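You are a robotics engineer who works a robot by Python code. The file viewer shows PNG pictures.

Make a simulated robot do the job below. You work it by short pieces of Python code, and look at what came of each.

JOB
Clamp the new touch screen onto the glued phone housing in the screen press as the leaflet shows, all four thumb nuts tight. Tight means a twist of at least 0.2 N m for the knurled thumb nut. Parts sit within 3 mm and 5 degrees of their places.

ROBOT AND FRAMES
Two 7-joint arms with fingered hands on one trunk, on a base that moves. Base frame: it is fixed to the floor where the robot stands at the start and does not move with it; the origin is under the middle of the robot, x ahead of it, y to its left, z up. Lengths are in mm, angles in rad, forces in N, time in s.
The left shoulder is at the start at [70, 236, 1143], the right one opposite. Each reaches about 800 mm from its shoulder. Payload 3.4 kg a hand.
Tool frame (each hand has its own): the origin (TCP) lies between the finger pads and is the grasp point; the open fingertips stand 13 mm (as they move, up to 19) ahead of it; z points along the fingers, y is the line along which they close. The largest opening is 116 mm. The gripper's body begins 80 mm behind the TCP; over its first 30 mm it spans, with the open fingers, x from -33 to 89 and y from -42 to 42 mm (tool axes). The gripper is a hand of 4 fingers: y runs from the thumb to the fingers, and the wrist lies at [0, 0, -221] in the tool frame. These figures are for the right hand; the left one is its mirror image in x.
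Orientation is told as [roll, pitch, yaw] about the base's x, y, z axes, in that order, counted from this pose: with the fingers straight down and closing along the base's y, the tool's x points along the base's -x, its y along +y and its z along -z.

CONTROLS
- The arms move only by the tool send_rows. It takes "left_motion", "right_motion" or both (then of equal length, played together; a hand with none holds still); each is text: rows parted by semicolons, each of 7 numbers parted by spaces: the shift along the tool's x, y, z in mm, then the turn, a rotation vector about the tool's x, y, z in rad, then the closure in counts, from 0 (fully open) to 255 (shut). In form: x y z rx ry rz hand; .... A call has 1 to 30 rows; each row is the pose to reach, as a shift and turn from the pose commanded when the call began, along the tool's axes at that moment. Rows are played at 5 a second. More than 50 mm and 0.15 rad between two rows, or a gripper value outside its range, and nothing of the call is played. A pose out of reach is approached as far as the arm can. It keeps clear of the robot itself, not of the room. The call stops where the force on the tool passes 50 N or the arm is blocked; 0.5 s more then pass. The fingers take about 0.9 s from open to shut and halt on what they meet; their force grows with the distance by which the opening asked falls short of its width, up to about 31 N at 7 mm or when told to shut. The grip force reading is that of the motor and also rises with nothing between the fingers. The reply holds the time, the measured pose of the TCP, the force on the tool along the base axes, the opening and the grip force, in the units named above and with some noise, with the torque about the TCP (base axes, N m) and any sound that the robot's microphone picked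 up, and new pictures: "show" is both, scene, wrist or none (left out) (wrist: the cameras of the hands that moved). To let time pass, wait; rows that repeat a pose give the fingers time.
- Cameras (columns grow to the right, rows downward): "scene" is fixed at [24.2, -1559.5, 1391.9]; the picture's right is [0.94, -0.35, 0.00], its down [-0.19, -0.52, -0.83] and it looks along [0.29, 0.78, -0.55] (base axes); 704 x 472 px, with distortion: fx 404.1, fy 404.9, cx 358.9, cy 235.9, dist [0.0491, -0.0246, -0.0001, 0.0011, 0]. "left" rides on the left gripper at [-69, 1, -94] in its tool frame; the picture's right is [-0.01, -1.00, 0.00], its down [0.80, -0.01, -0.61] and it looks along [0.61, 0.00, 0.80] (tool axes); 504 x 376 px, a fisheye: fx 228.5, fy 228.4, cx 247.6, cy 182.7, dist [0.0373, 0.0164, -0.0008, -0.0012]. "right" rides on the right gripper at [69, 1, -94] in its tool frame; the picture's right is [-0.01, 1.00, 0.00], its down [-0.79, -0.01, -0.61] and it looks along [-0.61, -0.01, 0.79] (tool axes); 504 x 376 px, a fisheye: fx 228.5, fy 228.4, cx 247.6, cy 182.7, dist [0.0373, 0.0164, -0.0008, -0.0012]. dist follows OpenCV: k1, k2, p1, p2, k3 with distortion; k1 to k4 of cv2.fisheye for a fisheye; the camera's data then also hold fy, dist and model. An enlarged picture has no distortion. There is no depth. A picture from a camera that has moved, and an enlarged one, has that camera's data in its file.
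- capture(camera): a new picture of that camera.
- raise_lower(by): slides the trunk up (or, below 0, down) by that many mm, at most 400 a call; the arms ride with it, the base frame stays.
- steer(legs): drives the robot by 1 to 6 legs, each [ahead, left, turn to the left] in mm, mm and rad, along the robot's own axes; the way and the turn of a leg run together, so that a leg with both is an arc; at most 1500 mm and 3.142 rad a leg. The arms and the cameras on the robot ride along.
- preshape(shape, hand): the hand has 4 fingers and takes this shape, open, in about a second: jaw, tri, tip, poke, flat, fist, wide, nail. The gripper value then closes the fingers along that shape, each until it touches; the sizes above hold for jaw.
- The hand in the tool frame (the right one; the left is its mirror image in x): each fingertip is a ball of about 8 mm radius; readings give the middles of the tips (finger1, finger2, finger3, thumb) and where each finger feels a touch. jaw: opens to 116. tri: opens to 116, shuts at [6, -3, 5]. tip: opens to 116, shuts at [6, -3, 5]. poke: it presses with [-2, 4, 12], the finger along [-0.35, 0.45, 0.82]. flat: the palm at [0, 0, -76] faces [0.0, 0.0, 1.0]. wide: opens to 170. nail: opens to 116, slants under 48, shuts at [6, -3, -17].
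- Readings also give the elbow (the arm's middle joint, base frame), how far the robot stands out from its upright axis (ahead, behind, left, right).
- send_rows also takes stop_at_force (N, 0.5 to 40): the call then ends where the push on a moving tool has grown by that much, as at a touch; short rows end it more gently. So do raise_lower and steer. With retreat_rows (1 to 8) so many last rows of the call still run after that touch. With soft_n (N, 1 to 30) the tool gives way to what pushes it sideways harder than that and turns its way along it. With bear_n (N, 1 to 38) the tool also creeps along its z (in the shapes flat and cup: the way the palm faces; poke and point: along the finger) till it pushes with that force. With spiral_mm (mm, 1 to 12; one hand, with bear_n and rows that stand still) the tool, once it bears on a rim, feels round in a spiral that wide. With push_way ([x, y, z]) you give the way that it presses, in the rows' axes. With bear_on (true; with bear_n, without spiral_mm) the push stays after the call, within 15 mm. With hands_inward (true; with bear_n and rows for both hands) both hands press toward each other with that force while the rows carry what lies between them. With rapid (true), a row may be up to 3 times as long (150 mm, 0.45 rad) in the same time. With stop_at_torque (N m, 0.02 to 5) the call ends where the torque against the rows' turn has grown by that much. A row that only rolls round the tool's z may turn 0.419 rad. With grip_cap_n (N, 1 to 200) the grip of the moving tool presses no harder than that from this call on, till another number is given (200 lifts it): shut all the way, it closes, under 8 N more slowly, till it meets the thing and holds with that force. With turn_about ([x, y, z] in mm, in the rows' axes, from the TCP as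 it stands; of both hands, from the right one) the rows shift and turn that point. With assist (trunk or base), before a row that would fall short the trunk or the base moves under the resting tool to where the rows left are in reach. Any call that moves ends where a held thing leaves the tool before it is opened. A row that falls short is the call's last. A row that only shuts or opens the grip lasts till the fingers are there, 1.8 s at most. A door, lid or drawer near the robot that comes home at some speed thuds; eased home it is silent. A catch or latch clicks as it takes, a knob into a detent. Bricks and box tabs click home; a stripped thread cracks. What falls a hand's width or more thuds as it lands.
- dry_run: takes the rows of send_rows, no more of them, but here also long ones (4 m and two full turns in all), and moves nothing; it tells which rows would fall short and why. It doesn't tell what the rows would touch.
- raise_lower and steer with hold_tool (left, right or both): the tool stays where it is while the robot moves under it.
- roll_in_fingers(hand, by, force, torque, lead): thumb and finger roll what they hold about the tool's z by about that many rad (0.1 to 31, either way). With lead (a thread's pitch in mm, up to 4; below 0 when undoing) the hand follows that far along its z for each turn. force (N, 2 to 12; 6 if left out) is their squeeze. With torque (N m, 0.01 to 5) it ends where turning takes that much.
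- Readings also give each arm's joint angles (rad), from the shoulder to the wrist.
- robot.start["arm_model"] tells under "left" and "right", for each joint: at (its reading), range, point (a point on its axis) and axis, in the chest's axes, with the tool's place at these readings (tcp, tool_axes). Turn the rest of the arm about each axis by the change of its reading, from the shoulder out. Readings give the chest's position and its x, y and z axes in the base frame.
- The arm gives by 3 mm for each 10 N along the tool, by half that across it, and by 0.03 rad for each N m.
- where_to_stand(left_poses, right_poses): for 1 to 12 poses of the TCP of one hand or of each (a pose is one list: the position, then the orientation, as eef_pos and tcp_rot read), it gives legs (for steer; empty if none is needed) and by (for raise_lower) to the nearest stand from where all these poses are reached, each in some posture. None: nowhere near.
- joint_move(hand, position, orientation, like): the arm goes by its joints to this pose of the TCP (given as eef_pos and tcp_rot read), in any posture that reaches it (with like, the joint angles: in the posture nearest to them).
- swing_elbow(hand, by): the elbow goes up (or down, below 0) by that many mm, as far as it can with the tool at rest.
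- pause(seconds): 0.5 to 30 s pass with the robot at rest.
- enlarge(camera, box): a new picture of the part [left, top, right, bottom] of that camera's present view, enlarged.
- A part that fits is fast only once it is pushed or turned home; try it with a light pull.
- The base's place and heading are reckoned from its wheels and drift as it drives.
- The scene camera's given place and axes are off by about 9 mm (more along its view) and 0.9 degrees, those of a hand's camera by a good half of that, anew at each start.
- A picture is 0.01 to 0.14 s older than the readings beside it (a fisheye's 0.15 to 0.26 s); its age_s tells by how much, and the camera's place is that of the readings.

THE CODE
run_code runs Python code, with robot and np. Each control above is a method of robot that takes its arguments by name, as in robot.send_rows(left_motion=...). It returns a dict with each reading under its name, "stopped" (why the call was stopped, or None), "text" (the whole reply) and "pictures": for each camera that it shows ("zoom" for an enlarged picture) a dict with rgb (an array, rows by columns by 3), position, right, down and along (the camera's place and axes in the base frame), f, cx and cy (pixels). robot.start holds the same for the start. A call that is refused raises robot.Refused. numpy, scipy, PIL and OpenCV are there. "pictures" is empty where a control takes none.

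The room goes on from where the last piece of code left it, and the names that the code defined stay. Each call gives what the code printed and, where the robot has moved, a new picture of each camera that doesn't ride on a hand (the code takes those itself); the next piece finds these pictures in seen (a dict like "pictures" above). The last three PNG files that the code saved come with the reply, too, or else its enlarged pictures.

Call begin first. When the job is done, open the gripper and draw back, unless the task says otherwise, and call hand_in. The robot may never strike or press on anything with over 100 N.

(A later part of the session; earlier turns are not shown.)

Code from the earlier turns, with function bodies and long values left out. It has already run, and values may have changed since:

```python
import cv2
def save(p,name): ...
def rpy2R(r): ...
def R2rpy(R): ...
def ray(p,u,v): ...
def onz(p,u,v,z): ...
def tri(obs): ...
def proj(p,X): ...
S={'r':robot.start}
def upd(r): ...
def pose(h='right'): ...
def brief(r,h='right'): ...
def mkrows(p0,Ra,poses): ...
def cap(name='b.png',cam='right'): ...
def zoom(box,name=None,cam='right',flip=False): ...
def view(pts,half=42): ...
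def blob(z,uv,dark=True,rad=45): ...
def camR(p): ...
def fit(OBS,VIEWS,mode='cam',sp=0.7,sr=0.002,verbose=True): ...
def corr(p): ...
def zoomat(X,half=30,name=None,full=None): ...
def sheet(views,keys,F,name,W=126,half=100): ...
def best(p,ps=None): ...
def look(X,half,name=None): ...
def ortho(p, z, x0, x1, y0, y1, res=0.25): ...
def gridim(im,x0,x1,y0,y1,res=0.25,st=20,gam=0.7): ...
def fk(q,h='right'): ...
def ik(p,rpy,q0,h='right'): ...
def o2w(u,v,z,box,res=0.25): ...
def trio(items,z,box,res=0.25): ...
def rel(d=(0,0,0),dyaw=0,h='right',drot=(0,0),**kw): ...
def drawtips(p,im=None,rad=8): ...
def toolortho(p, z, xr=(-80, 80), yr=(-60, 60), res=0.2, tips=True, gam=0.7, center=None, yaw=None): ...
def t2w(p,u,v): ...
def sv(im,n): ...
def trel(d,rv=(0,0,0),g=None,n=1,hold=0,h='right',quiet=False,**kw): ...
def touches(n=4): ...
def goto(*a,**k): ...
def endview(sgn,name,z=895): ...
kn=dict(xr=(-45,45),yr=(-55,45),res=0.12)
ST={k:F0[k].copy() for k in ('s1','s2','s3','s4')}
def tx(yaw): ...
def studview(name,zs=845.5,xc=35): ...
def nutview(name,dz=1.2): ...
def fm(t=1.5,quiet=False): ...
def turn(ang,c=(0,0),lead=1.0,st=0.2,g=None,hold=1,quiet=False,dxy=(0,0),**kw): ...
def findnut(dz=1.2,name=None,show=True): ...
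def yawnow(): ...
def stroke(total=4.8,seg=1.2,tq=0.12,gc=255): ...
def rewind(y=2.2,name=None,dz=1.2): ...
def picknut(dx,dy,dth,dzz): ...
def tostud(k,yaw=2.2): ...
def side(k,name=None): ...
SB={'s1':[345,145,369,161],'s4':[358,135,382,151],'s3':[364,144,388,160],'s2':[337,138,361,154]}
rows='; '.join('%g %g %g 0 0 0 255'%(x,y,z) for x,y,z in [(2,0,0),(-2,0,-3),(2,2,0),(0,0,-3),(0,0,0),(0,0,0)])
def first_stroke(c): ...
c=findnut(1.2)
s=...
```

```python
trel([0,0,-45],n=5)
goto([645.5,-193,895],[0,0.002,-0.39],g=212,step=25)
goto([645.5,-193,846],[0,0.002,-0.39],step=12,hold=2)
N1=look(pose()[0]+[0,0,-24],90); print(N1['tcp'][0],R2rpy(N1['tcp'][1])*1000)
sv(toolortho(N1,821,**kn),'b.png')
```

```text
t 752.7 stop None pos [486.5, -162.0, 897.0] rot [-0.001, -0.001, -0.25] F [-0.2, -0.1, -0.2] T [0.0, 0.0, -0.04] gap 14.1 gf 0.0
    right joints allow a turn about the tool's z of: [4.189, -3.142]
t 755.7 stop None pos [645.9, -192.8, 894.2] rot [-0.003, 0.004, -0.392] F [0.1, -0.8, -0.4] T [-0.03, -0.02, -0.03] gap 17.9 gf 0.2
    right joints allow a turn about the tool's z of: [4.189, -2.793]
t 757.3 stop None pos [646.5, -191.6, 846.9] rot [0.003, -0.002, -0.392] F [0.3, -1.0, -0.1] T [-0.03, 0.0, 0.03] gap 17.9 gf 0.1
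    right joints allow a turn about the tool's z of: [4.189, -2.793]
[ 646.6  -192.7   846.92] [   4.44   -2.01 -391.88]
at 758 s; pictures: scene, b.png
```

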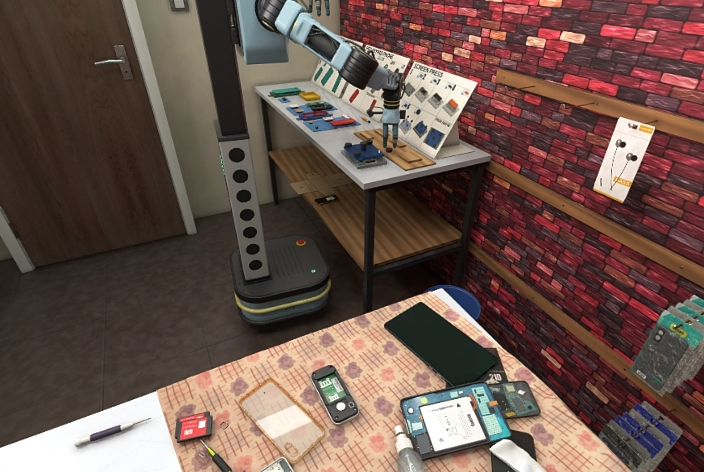

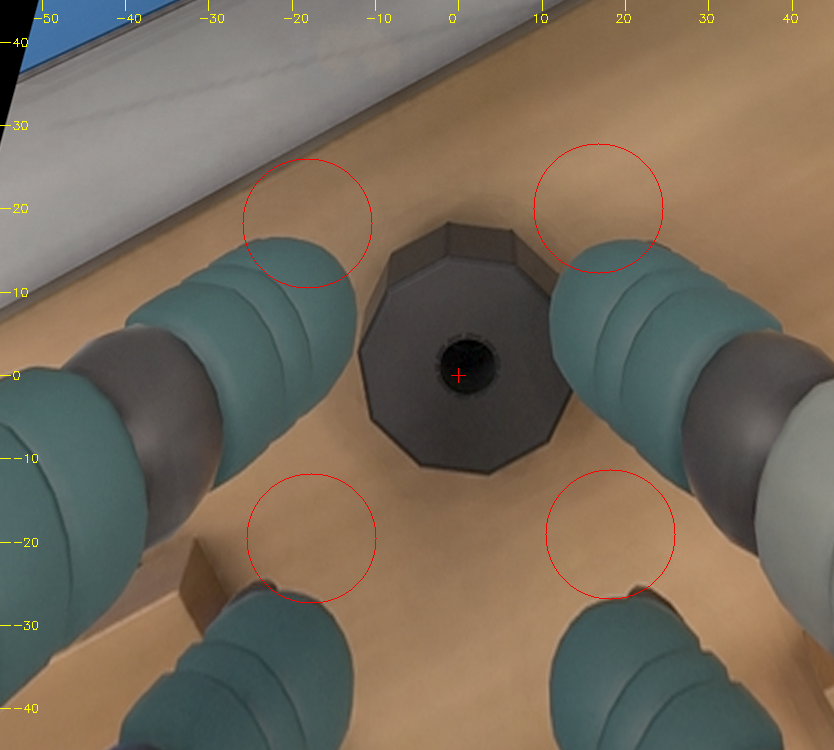

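```python
trel([1.0,1.1,10],rv=(0,0,0.125),g=218,n=4,hold=2)
trel([0,0,15],n=10,hold=1,stop_at_force=2.5)
c=findnut(0.5,'a.png')
if abs(c[1])>0.4: trel([0,c[1],0],hold=1,quiet=True)
trel([0,0,0],g=232,hold=1,quiet=True)
r=trel([0,0,0],g=255,hold=3); print(r['right_fingertips'])
trel([0,0,-5],n=4,hold=2)
upd(robot.send_rows(right_motion=rows))
c=findnut(0.5,'b.png'); zoom([360,135,400,162],'c.png',cam='scene')
```

```text
t 759.1 stop None pos [644.5, -191.0, 836.7] rot [0.002, 0.001, -0.517] F [0.1, -0.8, 0.3] T [0.02, -0.02, 0.0] gap 16.3 gf 0.0
    right joints allow a turn about the tool's z of: [4.014, -2.793]
t 761.9 stop None pos [645.3, -191.7, 822.5] rot [0.002, 0.001, -0.517] F [-0.4, -1.2, -0.7] T [0.0, -0.02, 0.02] gap 16.3 gf 0.1
    right joints allow a turn about the tool's z of: [4.014, -2.793]
nut [ 0.2 -0.7] score 0.95
t 765.4 stop None pos [644.6, -192.9, 821.5] rot [0.002, 0.001, -0.517] F [0.0, 0.4, -0.4] T [0.01, 0.01, 0.02] gap 0.2 gf 31.2
    right joints allow a turn about the tool's z of: [4.014, -2.793]
[[18.6, 3.0, 4.6], [-19.3, 4.0, 2.7], [-19.1, -3.3, 3.0], [18.9, -2.0, 2.4]]
t 766.7 stop None pos [644.0, -192.7, 826.7] rot [0.002, 0.001, -0.517] F [-0.5, -0.1, 0.4] T [0.01, -0.03, 0.01] gap 0.2 gf 30.8
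    right joints allow a turn about the tool's z of: [4.014, -2.793]
nut [-0.9 -0.2] score 0.83
at 769 s; pictures: scene, a.png, b.png, c.png
```

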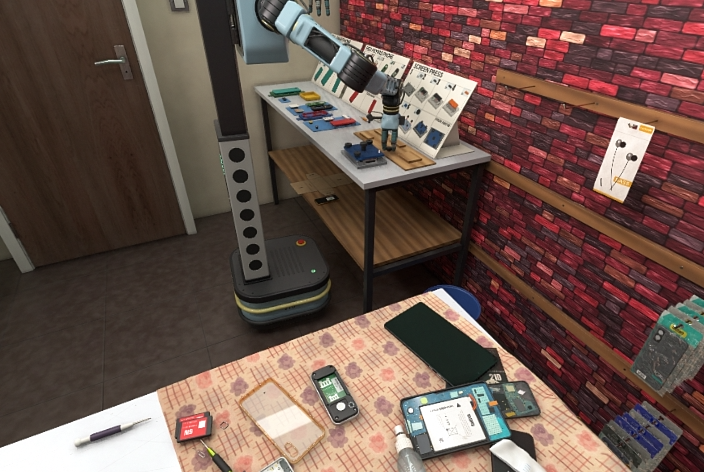

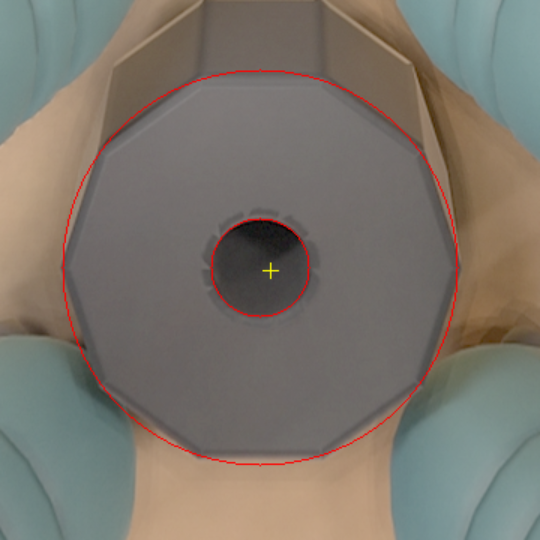

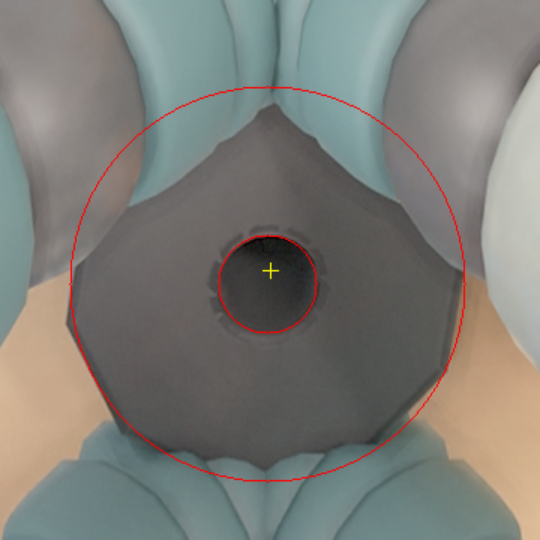

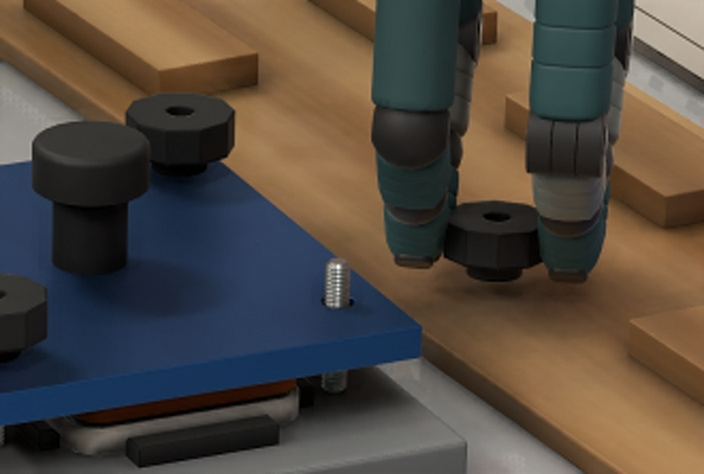

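```python
trel([0,0,-12],n=4,hold=1); c=findnut(-0.3,'b.png')
assert abs(c[0])<1.2 and abs(c[1])<2
trel([0,0,-55],n=8)
M2=tostud('s3',1.0); c=findnut(-0.3,'b.png'); print(S['r']['right_joint angles'],S['r']['right_elbow'])
```

```text
t 769.9 stop None pos [644.3, -192.1, 839.4] rot [0.002, 0.001, -0.517] F [0.2, -0.5, 0.6] T [-0.01, 0.0, 0.01] gap 0.2 gf 31.4
    right joints allow a turn about the tool's z of: [4.014, -2.793]
nut [-0.3 -0.2] score 0.78
t 772.5 stop None pos [644.6, -191.6, 893.5] rot [0.002, 0.001, -0.517] F [-0.3, 0.2, -0.1] T [-0.03, 0.01, 0.04] gap 0.2 gf 30.9
    right joints allow a turn about the tool's z of: [4.014, -2.793]
t 775.8 stop None pos [597.5, -221.0, 891.3] rot [0.001, 0.0, 1.001] F [-0.4, -0.4, 0.0] T [0.0, 0.02, -0.03] gap 0.2 gf 30.7
    right joints allow a turn about the tool's z of: [4.712, -1.396]
t 777.8 stop None pos [599.0, -220.5, 865.5] rot [0.001, 0.0, 1.001] F [0.8, -0.3, -1.1] T [0.0, 0.0, 0.04] gap 0.2 gf 31.2
    right joints allow a turn about the tool's z of: [5.585, -1.396]
tcp [ 598.23 -220.47  866.38] [   2.03   -0.75 1001.32]
nut [-0.4 -0.2] score 0.95
[1.014, 0.934, -1.562, 1.827, 1.124, -1.239, -1.604] [415.6, -439.1, 1199.9]
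at 779 s; pictures: scene, a.png, b.png
```

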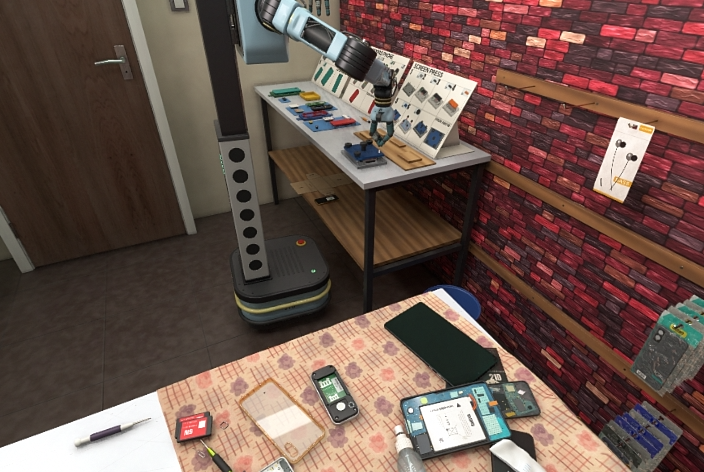

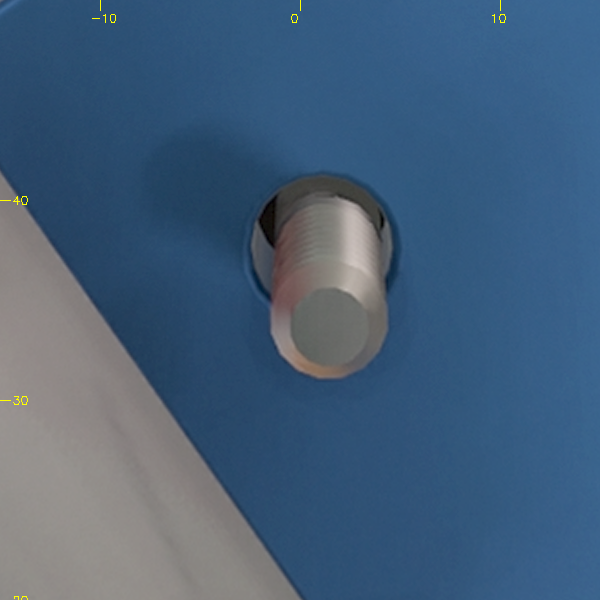

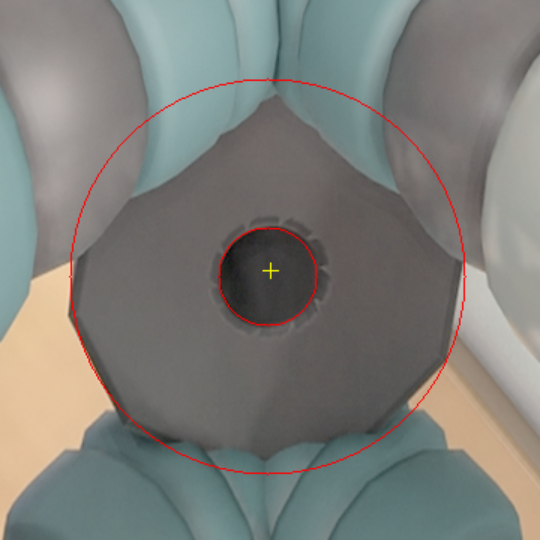

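```python
trel([33.6,1.7,0],n=6,hold=2)
r=trel([0,0,16],n=24,stop_at_force=2.5)
F,T=fm(2)
r=trel([0,0,2],n=6,stop_at_force=2.5); F,T=fm(1.5)
c=findnut(-0.3,'b.png')
zoom(SB['s3'],'c.png',cam='scene')
```

```text
t 780.6 stop None pos [579.5, -248.0, 865.3] rot [0.001, 0.0, 1.001] F [-0.2, 0.4, -0.1] T [-0.01, -0.01, -0.03] gap 0.2 gf 31.1
    right joints allow a turn about the tool's z of: [4.712, -1.396]
t 785.4 stop stopped in row 21 (right hand): the force on the tool changed by as much as was asked; the commanded pose now lies on the row's line, as far along as the tool got pos [580.1, -248.0, 852.6] rot [0.001, 0.0, 1.001] F [0.3, 0.4, -1.6] T [0.0, -0.02, 0.01] gap 0.2 gf 30.8
    right joints allow a turn about the tool's z of: [5.76, -1.396] | stopped in row 21 (right hand): the force on the tool changed by as much as was asked; the commanded pose now lies on the row's line, as far along as the tool got
pos [ 580.1 -248.   852.6] Ftool [-1.14  0.26  0.9 ] Ttool [-0.036, -0.001, -0.0]
t 789.5 stop stopped in row 6 (right hand): the force on the tool changed by as much as was asked; the commanded pose now lies on the row's line, as far along as the tool got pos [580.0, -248.0, 852.2] rot [0.001, 0.0, 1.001] F [1.6, 0.8, 1.7] T [-0.01, -0.01, -0.03] gap 0.2 gf 30.9
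    right joints allow a turn about the tool's z of: [5.76, -1.396] | stopped in row 6 (right hand): the force on the tool changed by as much as was asked; the commanded pose now lies on the row's line, as far along as the tool got
pos [ 580.  -248.   852.2] Ftool [-1.21 -0.77 -2.6 ] Ttool [-0.031, 0.044, 0.0]
nut [-0.5 -0.5] score 0.26
at 792 s; pictures: scene, b.png, c.png
```

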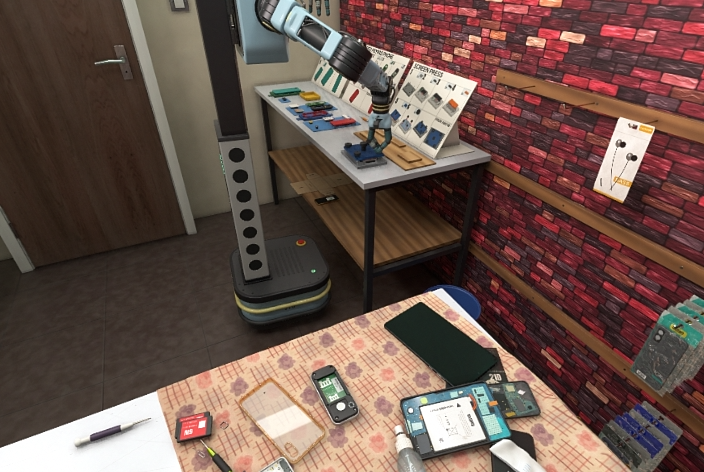

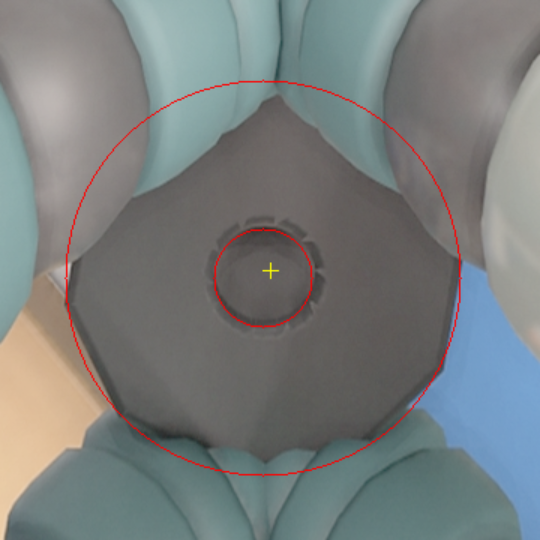

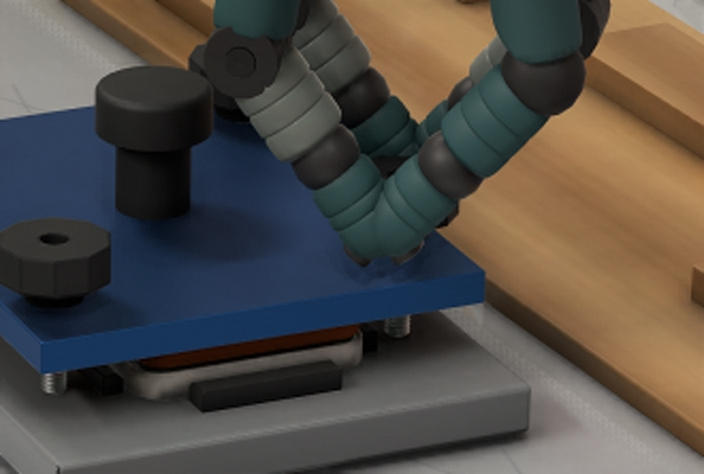

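```python
s=stroke(total=3.6)
trel([0,0,0],g=222,hold=2,quiet=True); trel([0,0,-1.2],hold=1,quiet=True)
turn(-(-0.25-yawnow()),lead=0,st=0.3,quiet=True); zoom(SB['s3'],'b.png',cam='scene')
rewind(name='a.png')
s=stroke()
if not s:
    rewind(name='a.png'); s=stroke()
trel([0,0,0],g=222,hold=2,quiet=True)
turn(-(-0.25-yawnow()),lead=0,st=0.3,quiet=True); zoom(SB['s3'],'c.png',cam='scene'); brief(S['r'])
```

```text
[(-0.2, [-0.7, -2.2, -2.0], np.float64(-0.03)), (-1.39, [-1.2, -0.3, -1.0], np.float64(-0.01)), (-2.6, [-0.9, 1.5, -1.2], np.float64(-0.01))]
nut [-2.2 -1.1] score 0.76
   [(1.01, [2.0, -0.2, -0.0], np.float64(-0.01)), (-0.2, [0.6, -3.2, 0.2], np.float64(-0.03)), (-1.4, [-3.2, -0.9, -0.0], np.float64(-0.04)), (-2.59, [-1.2, -0.9, 1.2], np.float64(-0.0))]
nut [-0.4 -0.1] score 0.87
   [(1.0, [1.0, -1.4, -0.9], np.float64(-0.02)), (-0.21, [3.6, -0.1, -0.1], np.float64(-0.04)), (-1.41, [-2.6, -2.0, -0.2], np.float64(-0.05)), (-2.61, [-4.2, -1.8, -0.5], np.float64(-0.05))]
t 853.0 stop None pos [578.7, -247.6, 852.3] rot [0.001, -0.002, -0.254] F [0.3, -0.3, -0.2] T [0.01, 0.0, -0.04] gap 14.0 gf 0.1
    right joints allow a turn about the tool's z of: [3.491, -2.618]
at 853 s; pictures: scene, b.png, a.png, c.png
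```

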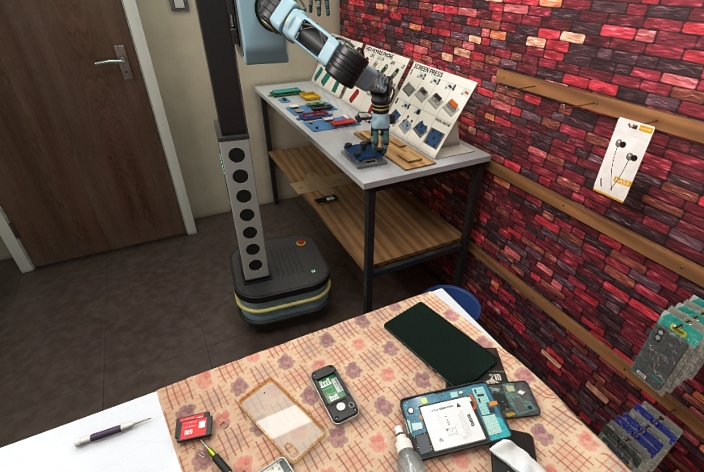

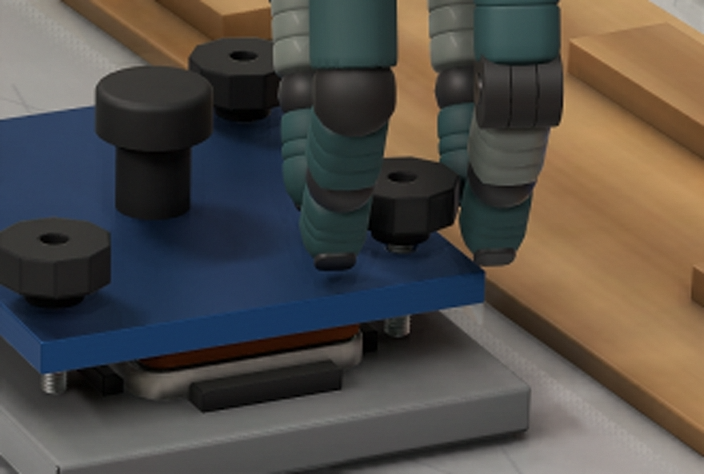

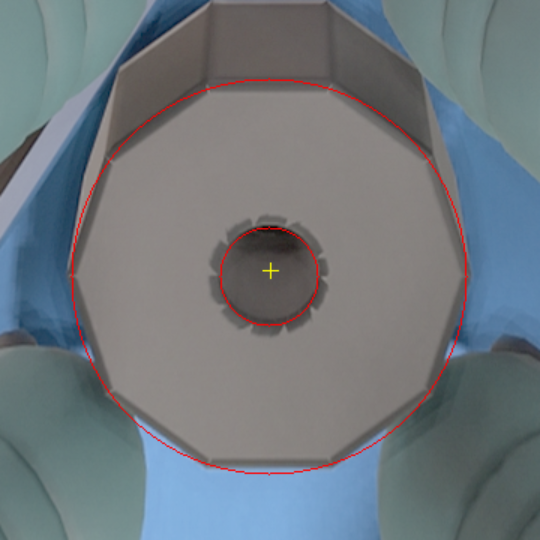

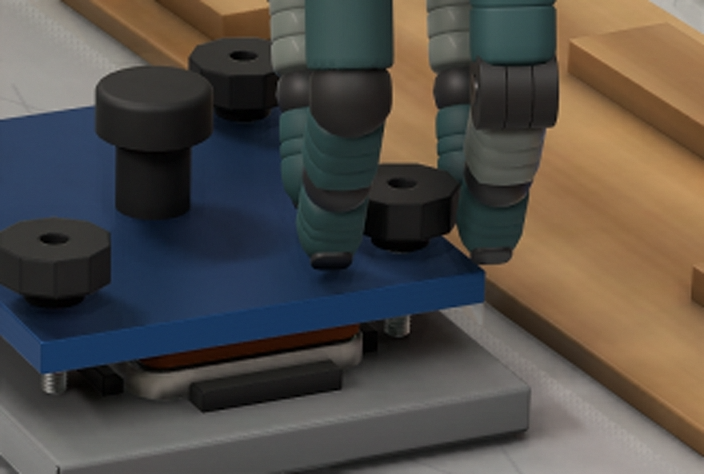

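```python
trel([0,0,0.8],hold=0,quiet=True)
rewind(name='a.png')
def snug(total=4.8,seg=0.6,thr=0.085):
    trel([0,0,0],g=255,hold=2,quiet=True); done=0; out=[]; hit=False
    while done<total-1e-6:
        y0=yawnow(); r=turn(seg,st=0.1,stop_at_torque=0.12,quiet=True); done+=seg
        F,T=fm(1,True); out.append((round(yawnow(),2),np.round(F,1).tolist(),round(float(T[2]),3)))
        if r['stopped'] or np.abs(F).max()>12 or T[2]<-thr: print('  stop:',r['stopped']); hit=True; break
    print('  ',out); return hit
s=snug(); c=findnut(1.2,'b.png'); zoom(SB['s3'],'c.png',cam='scene')
```

```text
nut [-0.8 -0.1] score 0.89
   [(1.6, [1.2, 0.3, -0.1], -0.03), (1.0, [0.8, -0.4, -0.6], -0.03), (0.4, [0.5, -1.7, -0.8], -0.05), (-0.2, [-0.8, -1.2, -0.0], -0.01), (-0.8, [-0.7, -2.5, 0.7], -0.03), (-1.4, [-2.5, -3.0, 0.4], -0.05), (-2.0, [-1.7, 0.1, -1.2], -0.04), (-2.6, [-1.2, 2.0, -0.2], -0.04)]
nut [-1.4 -0.2] score 0.73
at 881 s; pictures: scene, a.png, b.png, c.png
```

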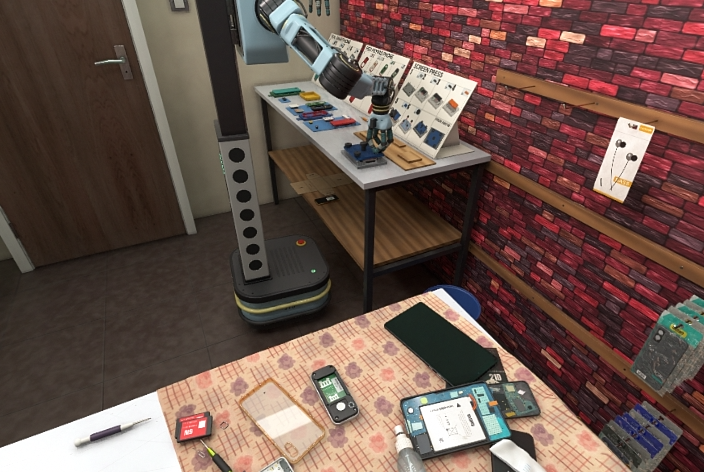

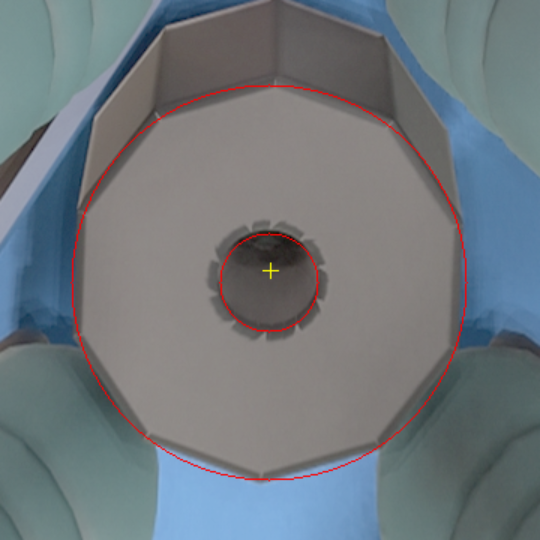

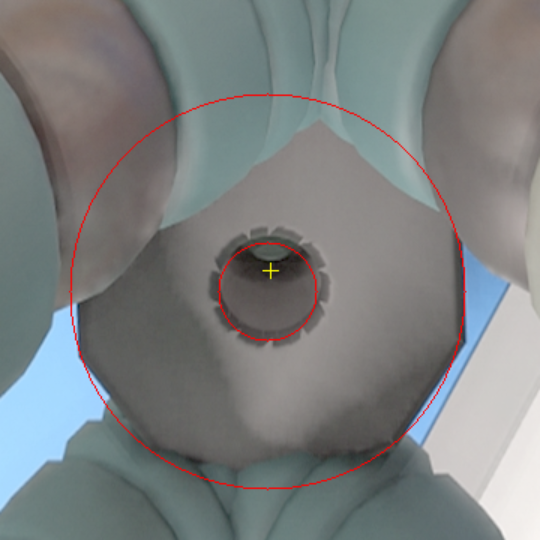

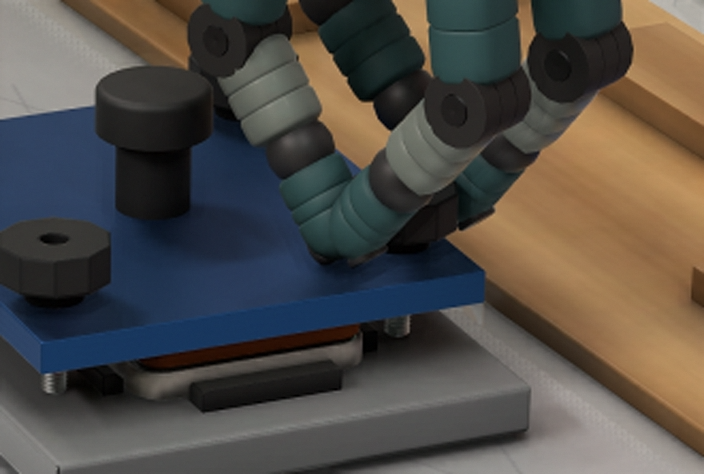

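```python
trel([0,0,0],g=222,hold=2,quiet=True); trel([0,0,-0.5],hold=0,quiet=True)
turn(-(-0.25-yawnow()),lead=0,st=0.3,quiet=True); zoom(SB['s3'],'a.png',cam='scene')
rewind()
s=snug(total=2.4); c=findnut(1.2,'b.png'); zoom(SB['s3'],'c.png',cam='scene')
```

```text
nut [-0.5  0.7] score 0.83
   [(1.59, [-1.3, -0.2, -0.3], -0.03), (1.0, [-2.0, -0.6, -0.3], -0.03), (0.4, [-0.1, -0.6, -1.0], 0.0), (-0.2, [-0.4, -0.4, -0.4], -0.05)]
nut [ 2.7 -0.5] score 0.36
at 902 s; pictures: scene, a.png, b.png, c.png
```

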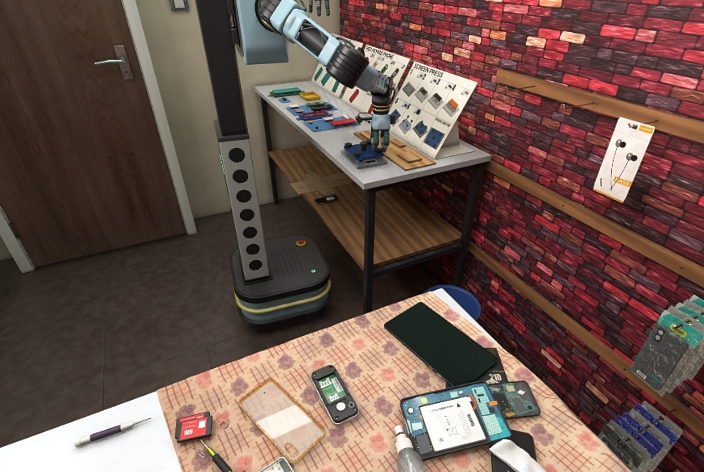

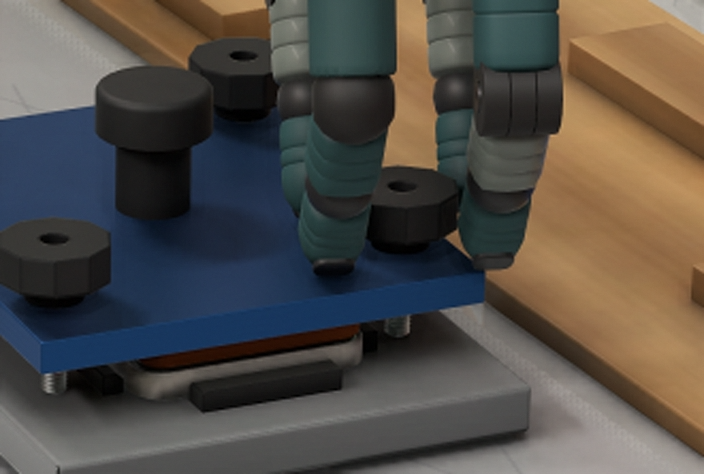

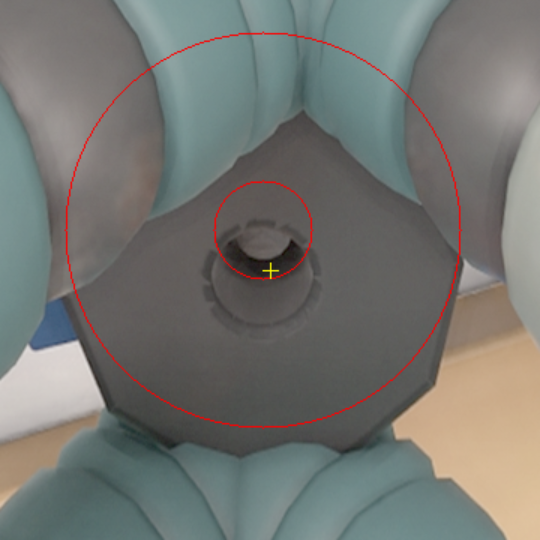

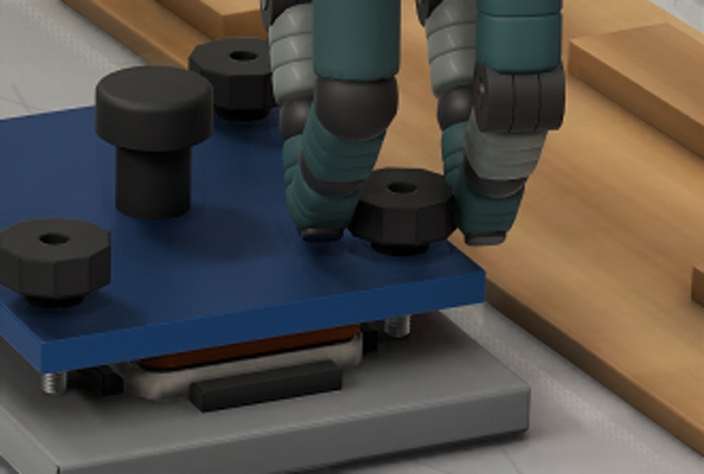

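```python
s=snug(total=2.4); c=findnut(1.2,'b.png')
trel([0,0,0],g=222,hold=2,quiet=True)
turn(-(-0.25-yawnow()),lead=0,st=0.3,quiet=True); zoom(SB['s3'],'c.png',cam='scene'); c=findnut(1.2,'a.png')
```

```text
[(-0.8, [-0.2, -1.3, -0.7], -0.01), (-1.4, [0.1, 1.0, -0.8], -0.05), (-2.0, [1.0, 0.1, -1.0], -0.03), (-2.6, [1.8, 0.5, -0.5], -0.03)]
nut [-1.4 -0.5] score 0.65
nut [ 1.2 -0.4] score 0.34
at 920 s; pictures: scene, b.png, c.png, a.png
```

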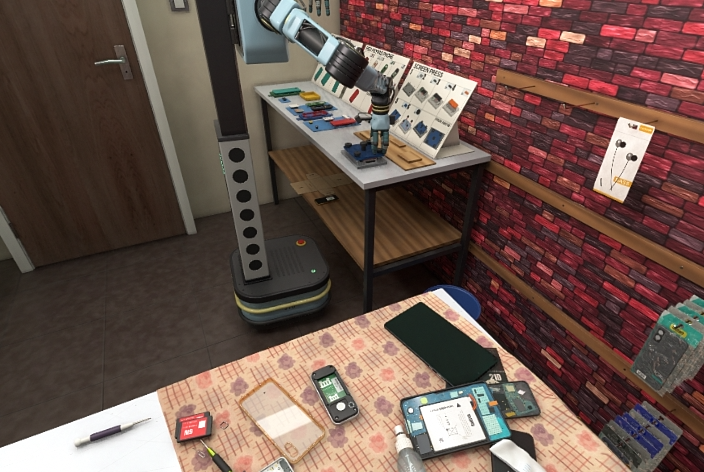

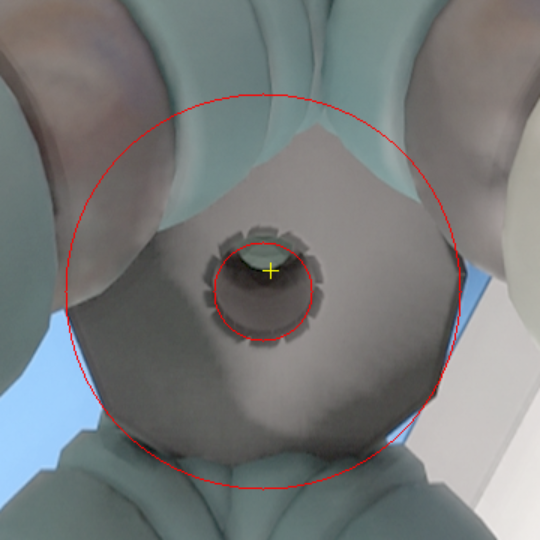

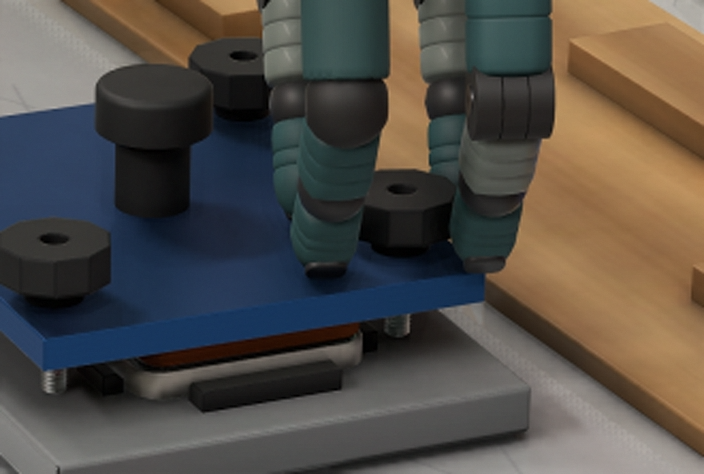

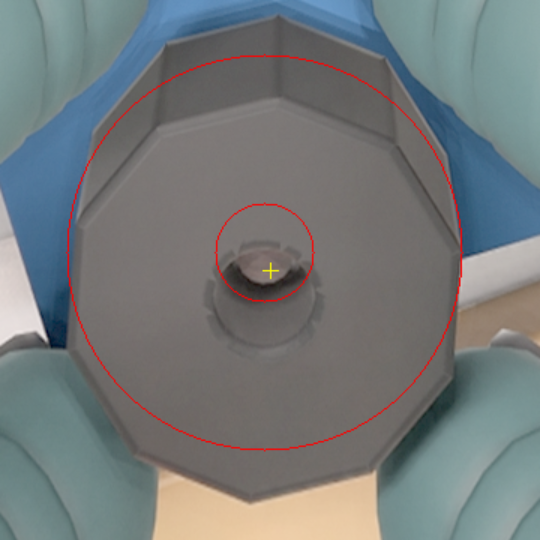

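```python
from scipy.optimize import minimize
from scipy.ndimage import map_coordinates
RN=13.2
def fitnut(dz=1.2,name=None,c0=(0,0),show=True,rng=4):
    P,R=pose(); p=look(P+R[:,0]*c0[0]+R[:,1]*c0[1],45); toolortho(p,p['tcp'][0][2]-dz,xr=(-1,1),yr=(-1,1),res=0.1,tips=False)
    O,ex,ey=p['O'][:3]; H=20
    A=np.arange(H,-H,-0.1)+c0[0];B=np.arange(-H,H,0.1)+c0[1];Bm,Am=np.meshgrid(B,A)
    uv=proj(p,(O+Am[...,None]*ex+Bm[...,None]*ey).reshape(-1,3)).reshape(*Am.shape,2).astype(np.float32)
    im=cv2.remap(p['rgb'],uv[...,0],uv[...,1],cv2.INTER_CUBIC)
    L=np.log(im.astype(np.float32)+8)
    def grads(s):
        g=cv2.GaussianBlur(L,(0,0),s); return np.gradient(g,axis=1),np.gradient(g,axis=0)
    t=np.linspace(0.1,0.9,6)
    def pts(x):
        u,v,r,a=x; th=a+np.arange(11)*np.pi/5; V=np.stack([u+r*np.sin(th),v-r*np.cos(th)],1)
        Pn=(V[:-1,None]*(1-t[:,None])+V[1:,None]*t[:,None]).reshape(-1,2); thn=np.repeat(th[:-1]+np.pi/10,len(t))
        w=np.where(np.cos(thn)<0.35,1,0.0)
        return Pn,np.stack([np.sin(thn),-np.cos(thn)],1),w,V
    def score(x,gx,gy):
        Pn,N,w,_=pts(x); s=0
        for ch in range(3):
            s=s+(map_coordinates(gx[...,ch],Pn.T[::-1],order=1)*N[:,0]+map_coordinates(gy[...,ch],Pn.T[::-1],order=1)*N[:,1])**2
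        return (np.minimum(s,0.02)**0.25*w).sum()/w.sum()
    gx,gy=grads(4); best_=[]
    for du in np.arange(-rng*10,rng*10+1,8):
        for dv in np.arange(-rng*10,rng*10+1,8):
            for a in np.arange(0,0.62,0.105):
                x=[200+du,200+dv,132,a]; best_.append((score(x,gx,gy),x))
    best_.sort(key=lambda q:-q[0]); gx2,gy2=grads(1.5); res=[]
    for s0,x in best_[:5]:
        sc=np.array([1,1,1,0.01]); x=np.array(x)
        for GG in ((gx,gy),(gx2,gy2)):
            o=minimize(lambda y:-score(x+y*sc,*GG),np.zeros(4),method='Nelder-Mead',options=dict(initial_simplex=np.vstack([np.zeros(4),np.eye(4)*3]),xatol=0.05,fatol=1e-5)); x=x+o.x*sc
        res.append((-o.fun,x))
    s,x=max(res,key=lambda q:q[0])
    k=RN*10/x[2]; cx=c0[0]+H-x[1]*0.1; cy=c0[1]-H+x[0]*0.1
    cam=p['position']-O; ccx,ccy,h=cam@ex,cam@ey,cam[2]
    c=np.array([ccx+(cx-ccx)*k,ccy+(cy-ccy)*k]); top=dz+h*(k-1); ang=(x[3]+np.pi/10)%(np.pi/5)-np.pi/10
    if name:
        im=(255*(im/255.)**0.5).astype(np.uint8); cv2.polylines(im,[np.round(pts(x)[3]).astype(np.int32)],True,(255,0,0),1); cv2.drawMarker(im,(200,200),(255,255,0),0,10); sv(cv2.resize(im,(540,540)),name)
    if show: print('nut apparent',np.round([cx,cy],2),'true',c,'top below tcp %.1f'%top,'corner ang %.3f'%ang,'score %.3f'%s,'tcp',p['tcp'][0])
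    return c,top,ang
fitnut(name='a.png')
def tonut(k,yaw,z=851.5,g=218):
    P,_=pose()
    if P[2]<885: trel([0,0,P[2]-893],n=6,quiet=True)
    goto([ST[k][0]-0.7,ST[k][1]+1.3,893],[0,0.001,yaw],step=20,g=g,quiet=True)
    trel([0,0,25],n=4,hold=2,quiet=True,stop_at_force=3)
    c,top,ang=fitnut(dz=18.5)
    return c,top,ang
c,top,ang=tonut('s2',2.2); fitnut(dz=top,name='b.png')
```

```text
nut apparent [-1.63 -0.27] true [ 0.52 -0.23] top below tcp -1.5 corner ang 0.063 score 0.361 tcp [ 578.45 -248.49  849.97]
nut apparent [0.36 0.39] true [1.4  0.39] top below tcp 16.9 corner ang 0.052 score 0.362 tcp [ 487.43 -162.5   869.18]
nut apparent [1.26 0.35] true [0.27 0.35] top below tcp 18.4 corner ang 0.110 score 0.362 tcp [ 487.48 -162.5   869.24]
at 930 s; pictures: scene, a.png, b.png
```

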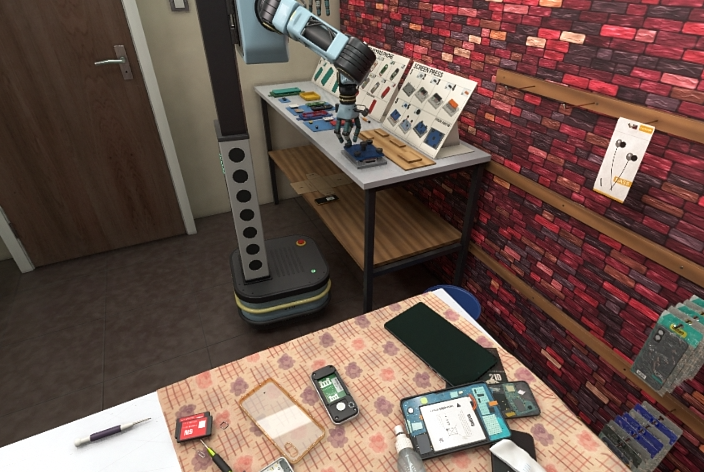

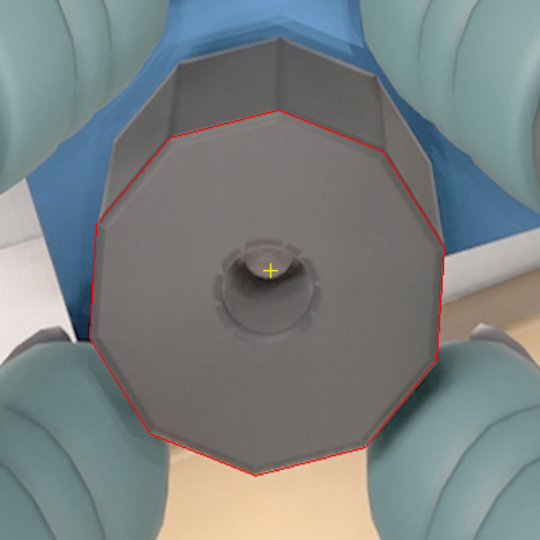

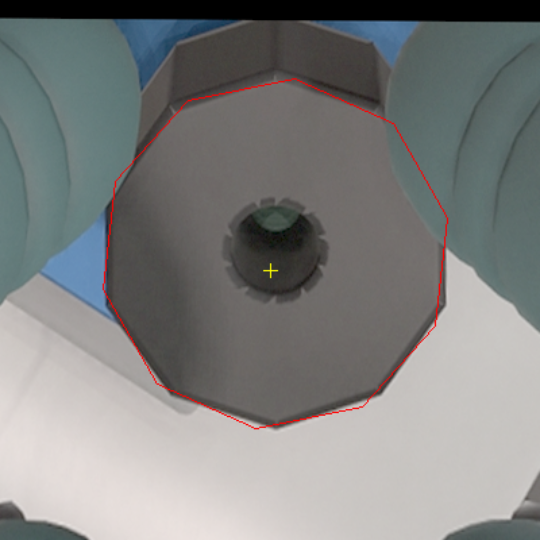

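```python
import inspect
RN=13.33
def fitnut(dz=1.2,name=None,c0=(0,0),show=True,rng=4):
    P,R=pose(); p=look(P+R[:,0]*c0[0]+R[:,1]*c0[1]+R[:,2]*dz,45); toolortho(p,p['tcp'][0][2]-dz,xr=(-1,1),yr=(-1,1),res=0.1,tips=False)
    O,ex,ey=p['O'][:3]; H=20
    A=np.arange(H,-H,-0.1)+c0[0];B=np.arange(-H,H,0.1)+c0[1];Bm,Am=np.meshgrid(B,A)
    uv=proj(p,(O+Am[...,None]*ex+Bm[...,None]*ey).reshape(-1,3)).reshape(*Am.shape,2).astype(np.float32)
    im=cv2.remap(p['rgb'],uv[...,0],uv[...,1],cv2.INTER_CUBIC)
    L=np.log(im.astype(np.float32)+8)
    def grads(s):
        g=cv2.GaussianBlur(L,(0,0),s); return np.gradient(g,axis=1),np.gradient(g,axis=0)
    t=np.linspace(0.08,0.92,8)
    def pts(x):
        u,v,r,a=x; th=a+np.arange(11)*np.pi/5; V=np.stack([u+r*np.sin(th),v-r*np.cos(th)],1)
        Pn=(V[:-1,None]*(1-t[:,None])+V[1:,None]*t[:,None]).reshape(-1,2); thn=np.repeat(th[:-1]+np.pi/10,len(t))
        w=np.clip((0.55-np.cos(thn))/0.4,0,1)
        return Pn,np.stack([np.sin(thn),-np.cos(thn)],1),w,V
    def score(x,gx,gy):
        Pn,N,w,_=pts(x); s=0
        for ch in range(3):
            s=s+np.maximum(0,map_coordinates(gx[...,ch],Pn.T[::-1],order=1)*N[:,0]+map_coordinates(gy[...,ch],Pn.T[::-1],order=1)*N[:,1])**2
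        return (s**0.3*w).sum()/w.sum()
    gx,gy=grads(4); best_=[]
    for du in np.arange(-rng*10,rng*10+1,8):
        for dv in np.arange(-rng*10,rng*10+1,8):
            for a in np.arange(0,0.62,0.105):
                x=[200+du,200+dv,133,a]; best_.append((score(x,gx,gy),x))
    best_.sort(key=lambda q:-q[0]); gx2,gy2=grads(1.5); res=[]
    for s0,x in best_[:6]:
        sc=np.array([1,1,1,0.01]); x=np.array(x)
        for GG in ((gx,gy),(gx2,gy2),(gx2,gy2)):
            o=minimize(lambda y:-score(x+y*sc,*GG),np.zeros(4),method='Nelder-Mead',options=dict(initial_simplex=np.vstack([np.zeros(4),np.eye(4)*3]),xatol=0.05,fatol=1e-5)); x=x+o.x*sc
        res.append((-o.fun,x))
    s,x=max(res,key=lambda q:q[0])
    k=RN*10/x[2]; cx=c0[0]+H-x[1]*0.1; cy=c0[1]-H+x[0]*0.1
    cam=p['position']-O; ccx,ccy,h=cam@ex,cam@ey,cam[2]
    c=np.array([ccx+(cx-ccx)*k,ccy+(cy-ccy)*k]); top=dz+h*(k-1); ang=(x[3]+np.pi/10)%(np.pi/5)-np.pi/10
    if name:
        im=(255*(im/255.)**0.5).astype(np.uint8); cv2.polylines(im,[np.round(pts(x)[3]).astype(np.int32)],True,(255,0,0),1); cv2.drawMarker(im,(200,200),(255,255,0),0,10); sv(cv2.resize(im,(540,540)),name)
    if show: print('nut apparent',np.round([cx,cy],2),'true',c,'top below tcp %.1f'%top,'corner ang %.3f'%ang,'score %.3f'%s,'tcp',p['tcp'][0],'yaw',yawnow())
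    return c,top,ang
c,top,ang=fitnut(dz=18.5,name='a.png')
trel([c[0]*0.7,c[1],top-1.5],n=10,hold=2,stop_at_force=3)
c,top,ang=fitnut(name='b.png')
```

```text
nut apparent [0.45 0.38] true [1.03 0.38] top below tcp 17.6 corner ang -0.004 score 0.698 tcp [ 487.48 -162.5   869.24] yaw 2.198
t 932.7 stop None pos [486.4, -164.6, 851.5] rot [0.005, 0.004, 2.198] F [-0.1, 0.3, -0.8] T [0.03, -0.05, 0.01] gap 16.9 gf 0.2
    right joints allow a turn about the tool's z of: [6.283, -0.698]
nut apparent [ 0.16 -0.09] true [ 0.22 -0.09] top below tcp 1.1 corner ang -0.009 score 0.676 tcp [ 486.28 -164.31  852.58] yaw 2.198
at 933 s; pictures: scene, a.png, b.png
```

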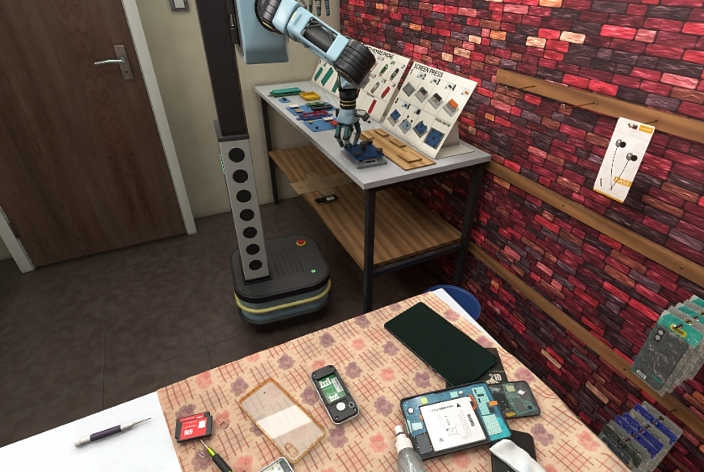

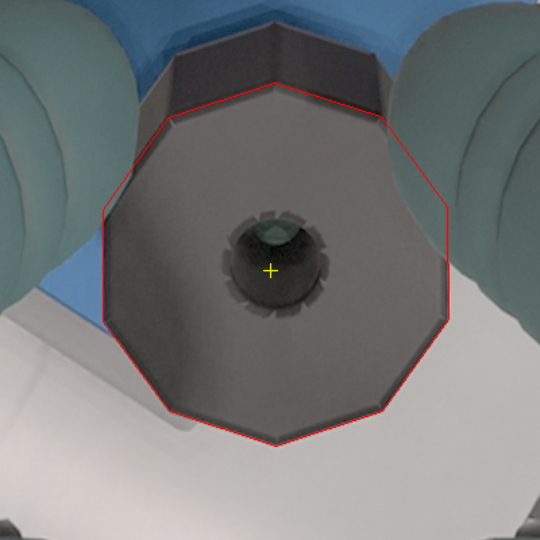

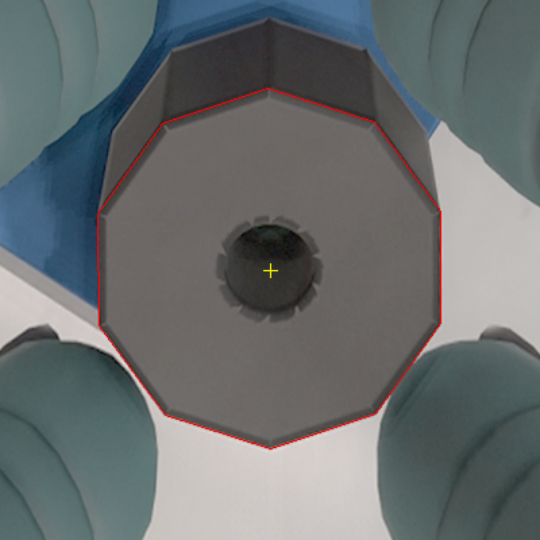

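```python
def rewind(y=2.2,name=None):
    trel([0,0,0],g=220,hold=2,quiet=True)
    a=-(y-yawnow())
    if abs(a)>0.02: turn(a,lead=0,st=0.3,hold=1,quiet=True)
    c,top,ang=fitnut(name=name)
    d=np.array([c[0]*0.7,c[1]*0.9,(top-1.2)*0.7])
    if np.abs(d).max()>0.4: trel(d,hold=1,quiet=True)
    return c,top,ang
s=snug(total=4.8)
trel([0,0,0],g=220,hold=2,quiet=True); fitnut(name='a.png')
rewind(name='b.png')
zoom([335,135,395,175],'c.png',cam='scene')
```

```text
[(1.59, [0.3, 4.5, 0.4], -0.06), (0.99, [2.4, 2.6, -0.0], -0.02), (0.39, [4.0, 1.6, 0.7], 0.01), (-0.21, [2.2, -0.8, 2.3], -0.02), (-0.81, [2.5, -3.3, 0.1], -0.03), (-1.41, [1.3, -2.8, 0.5], -0.05), (-2.01, [-1.3, -2.4, 0.1], -0.01), (-2.61, [-3.6, -1.1, -0.3], -0.04)]
nut apparent [-0.22 -0.64] true [-0.59 -0.64] top below tcp 1.7 corner ang -0.073 score 0.535 tcp [ 488.09 -163.5   853.27] yaw -2.603
nut apparent [-0.34  0.79] true [-0.46  0.79] top below tcp 1.3 corner ang -0.311 score 0.611 tcp [ 488.21 -163.58  852.71] yaw 2.201
at 965 s; pictures: scene, a.png, b.png, c.png
```

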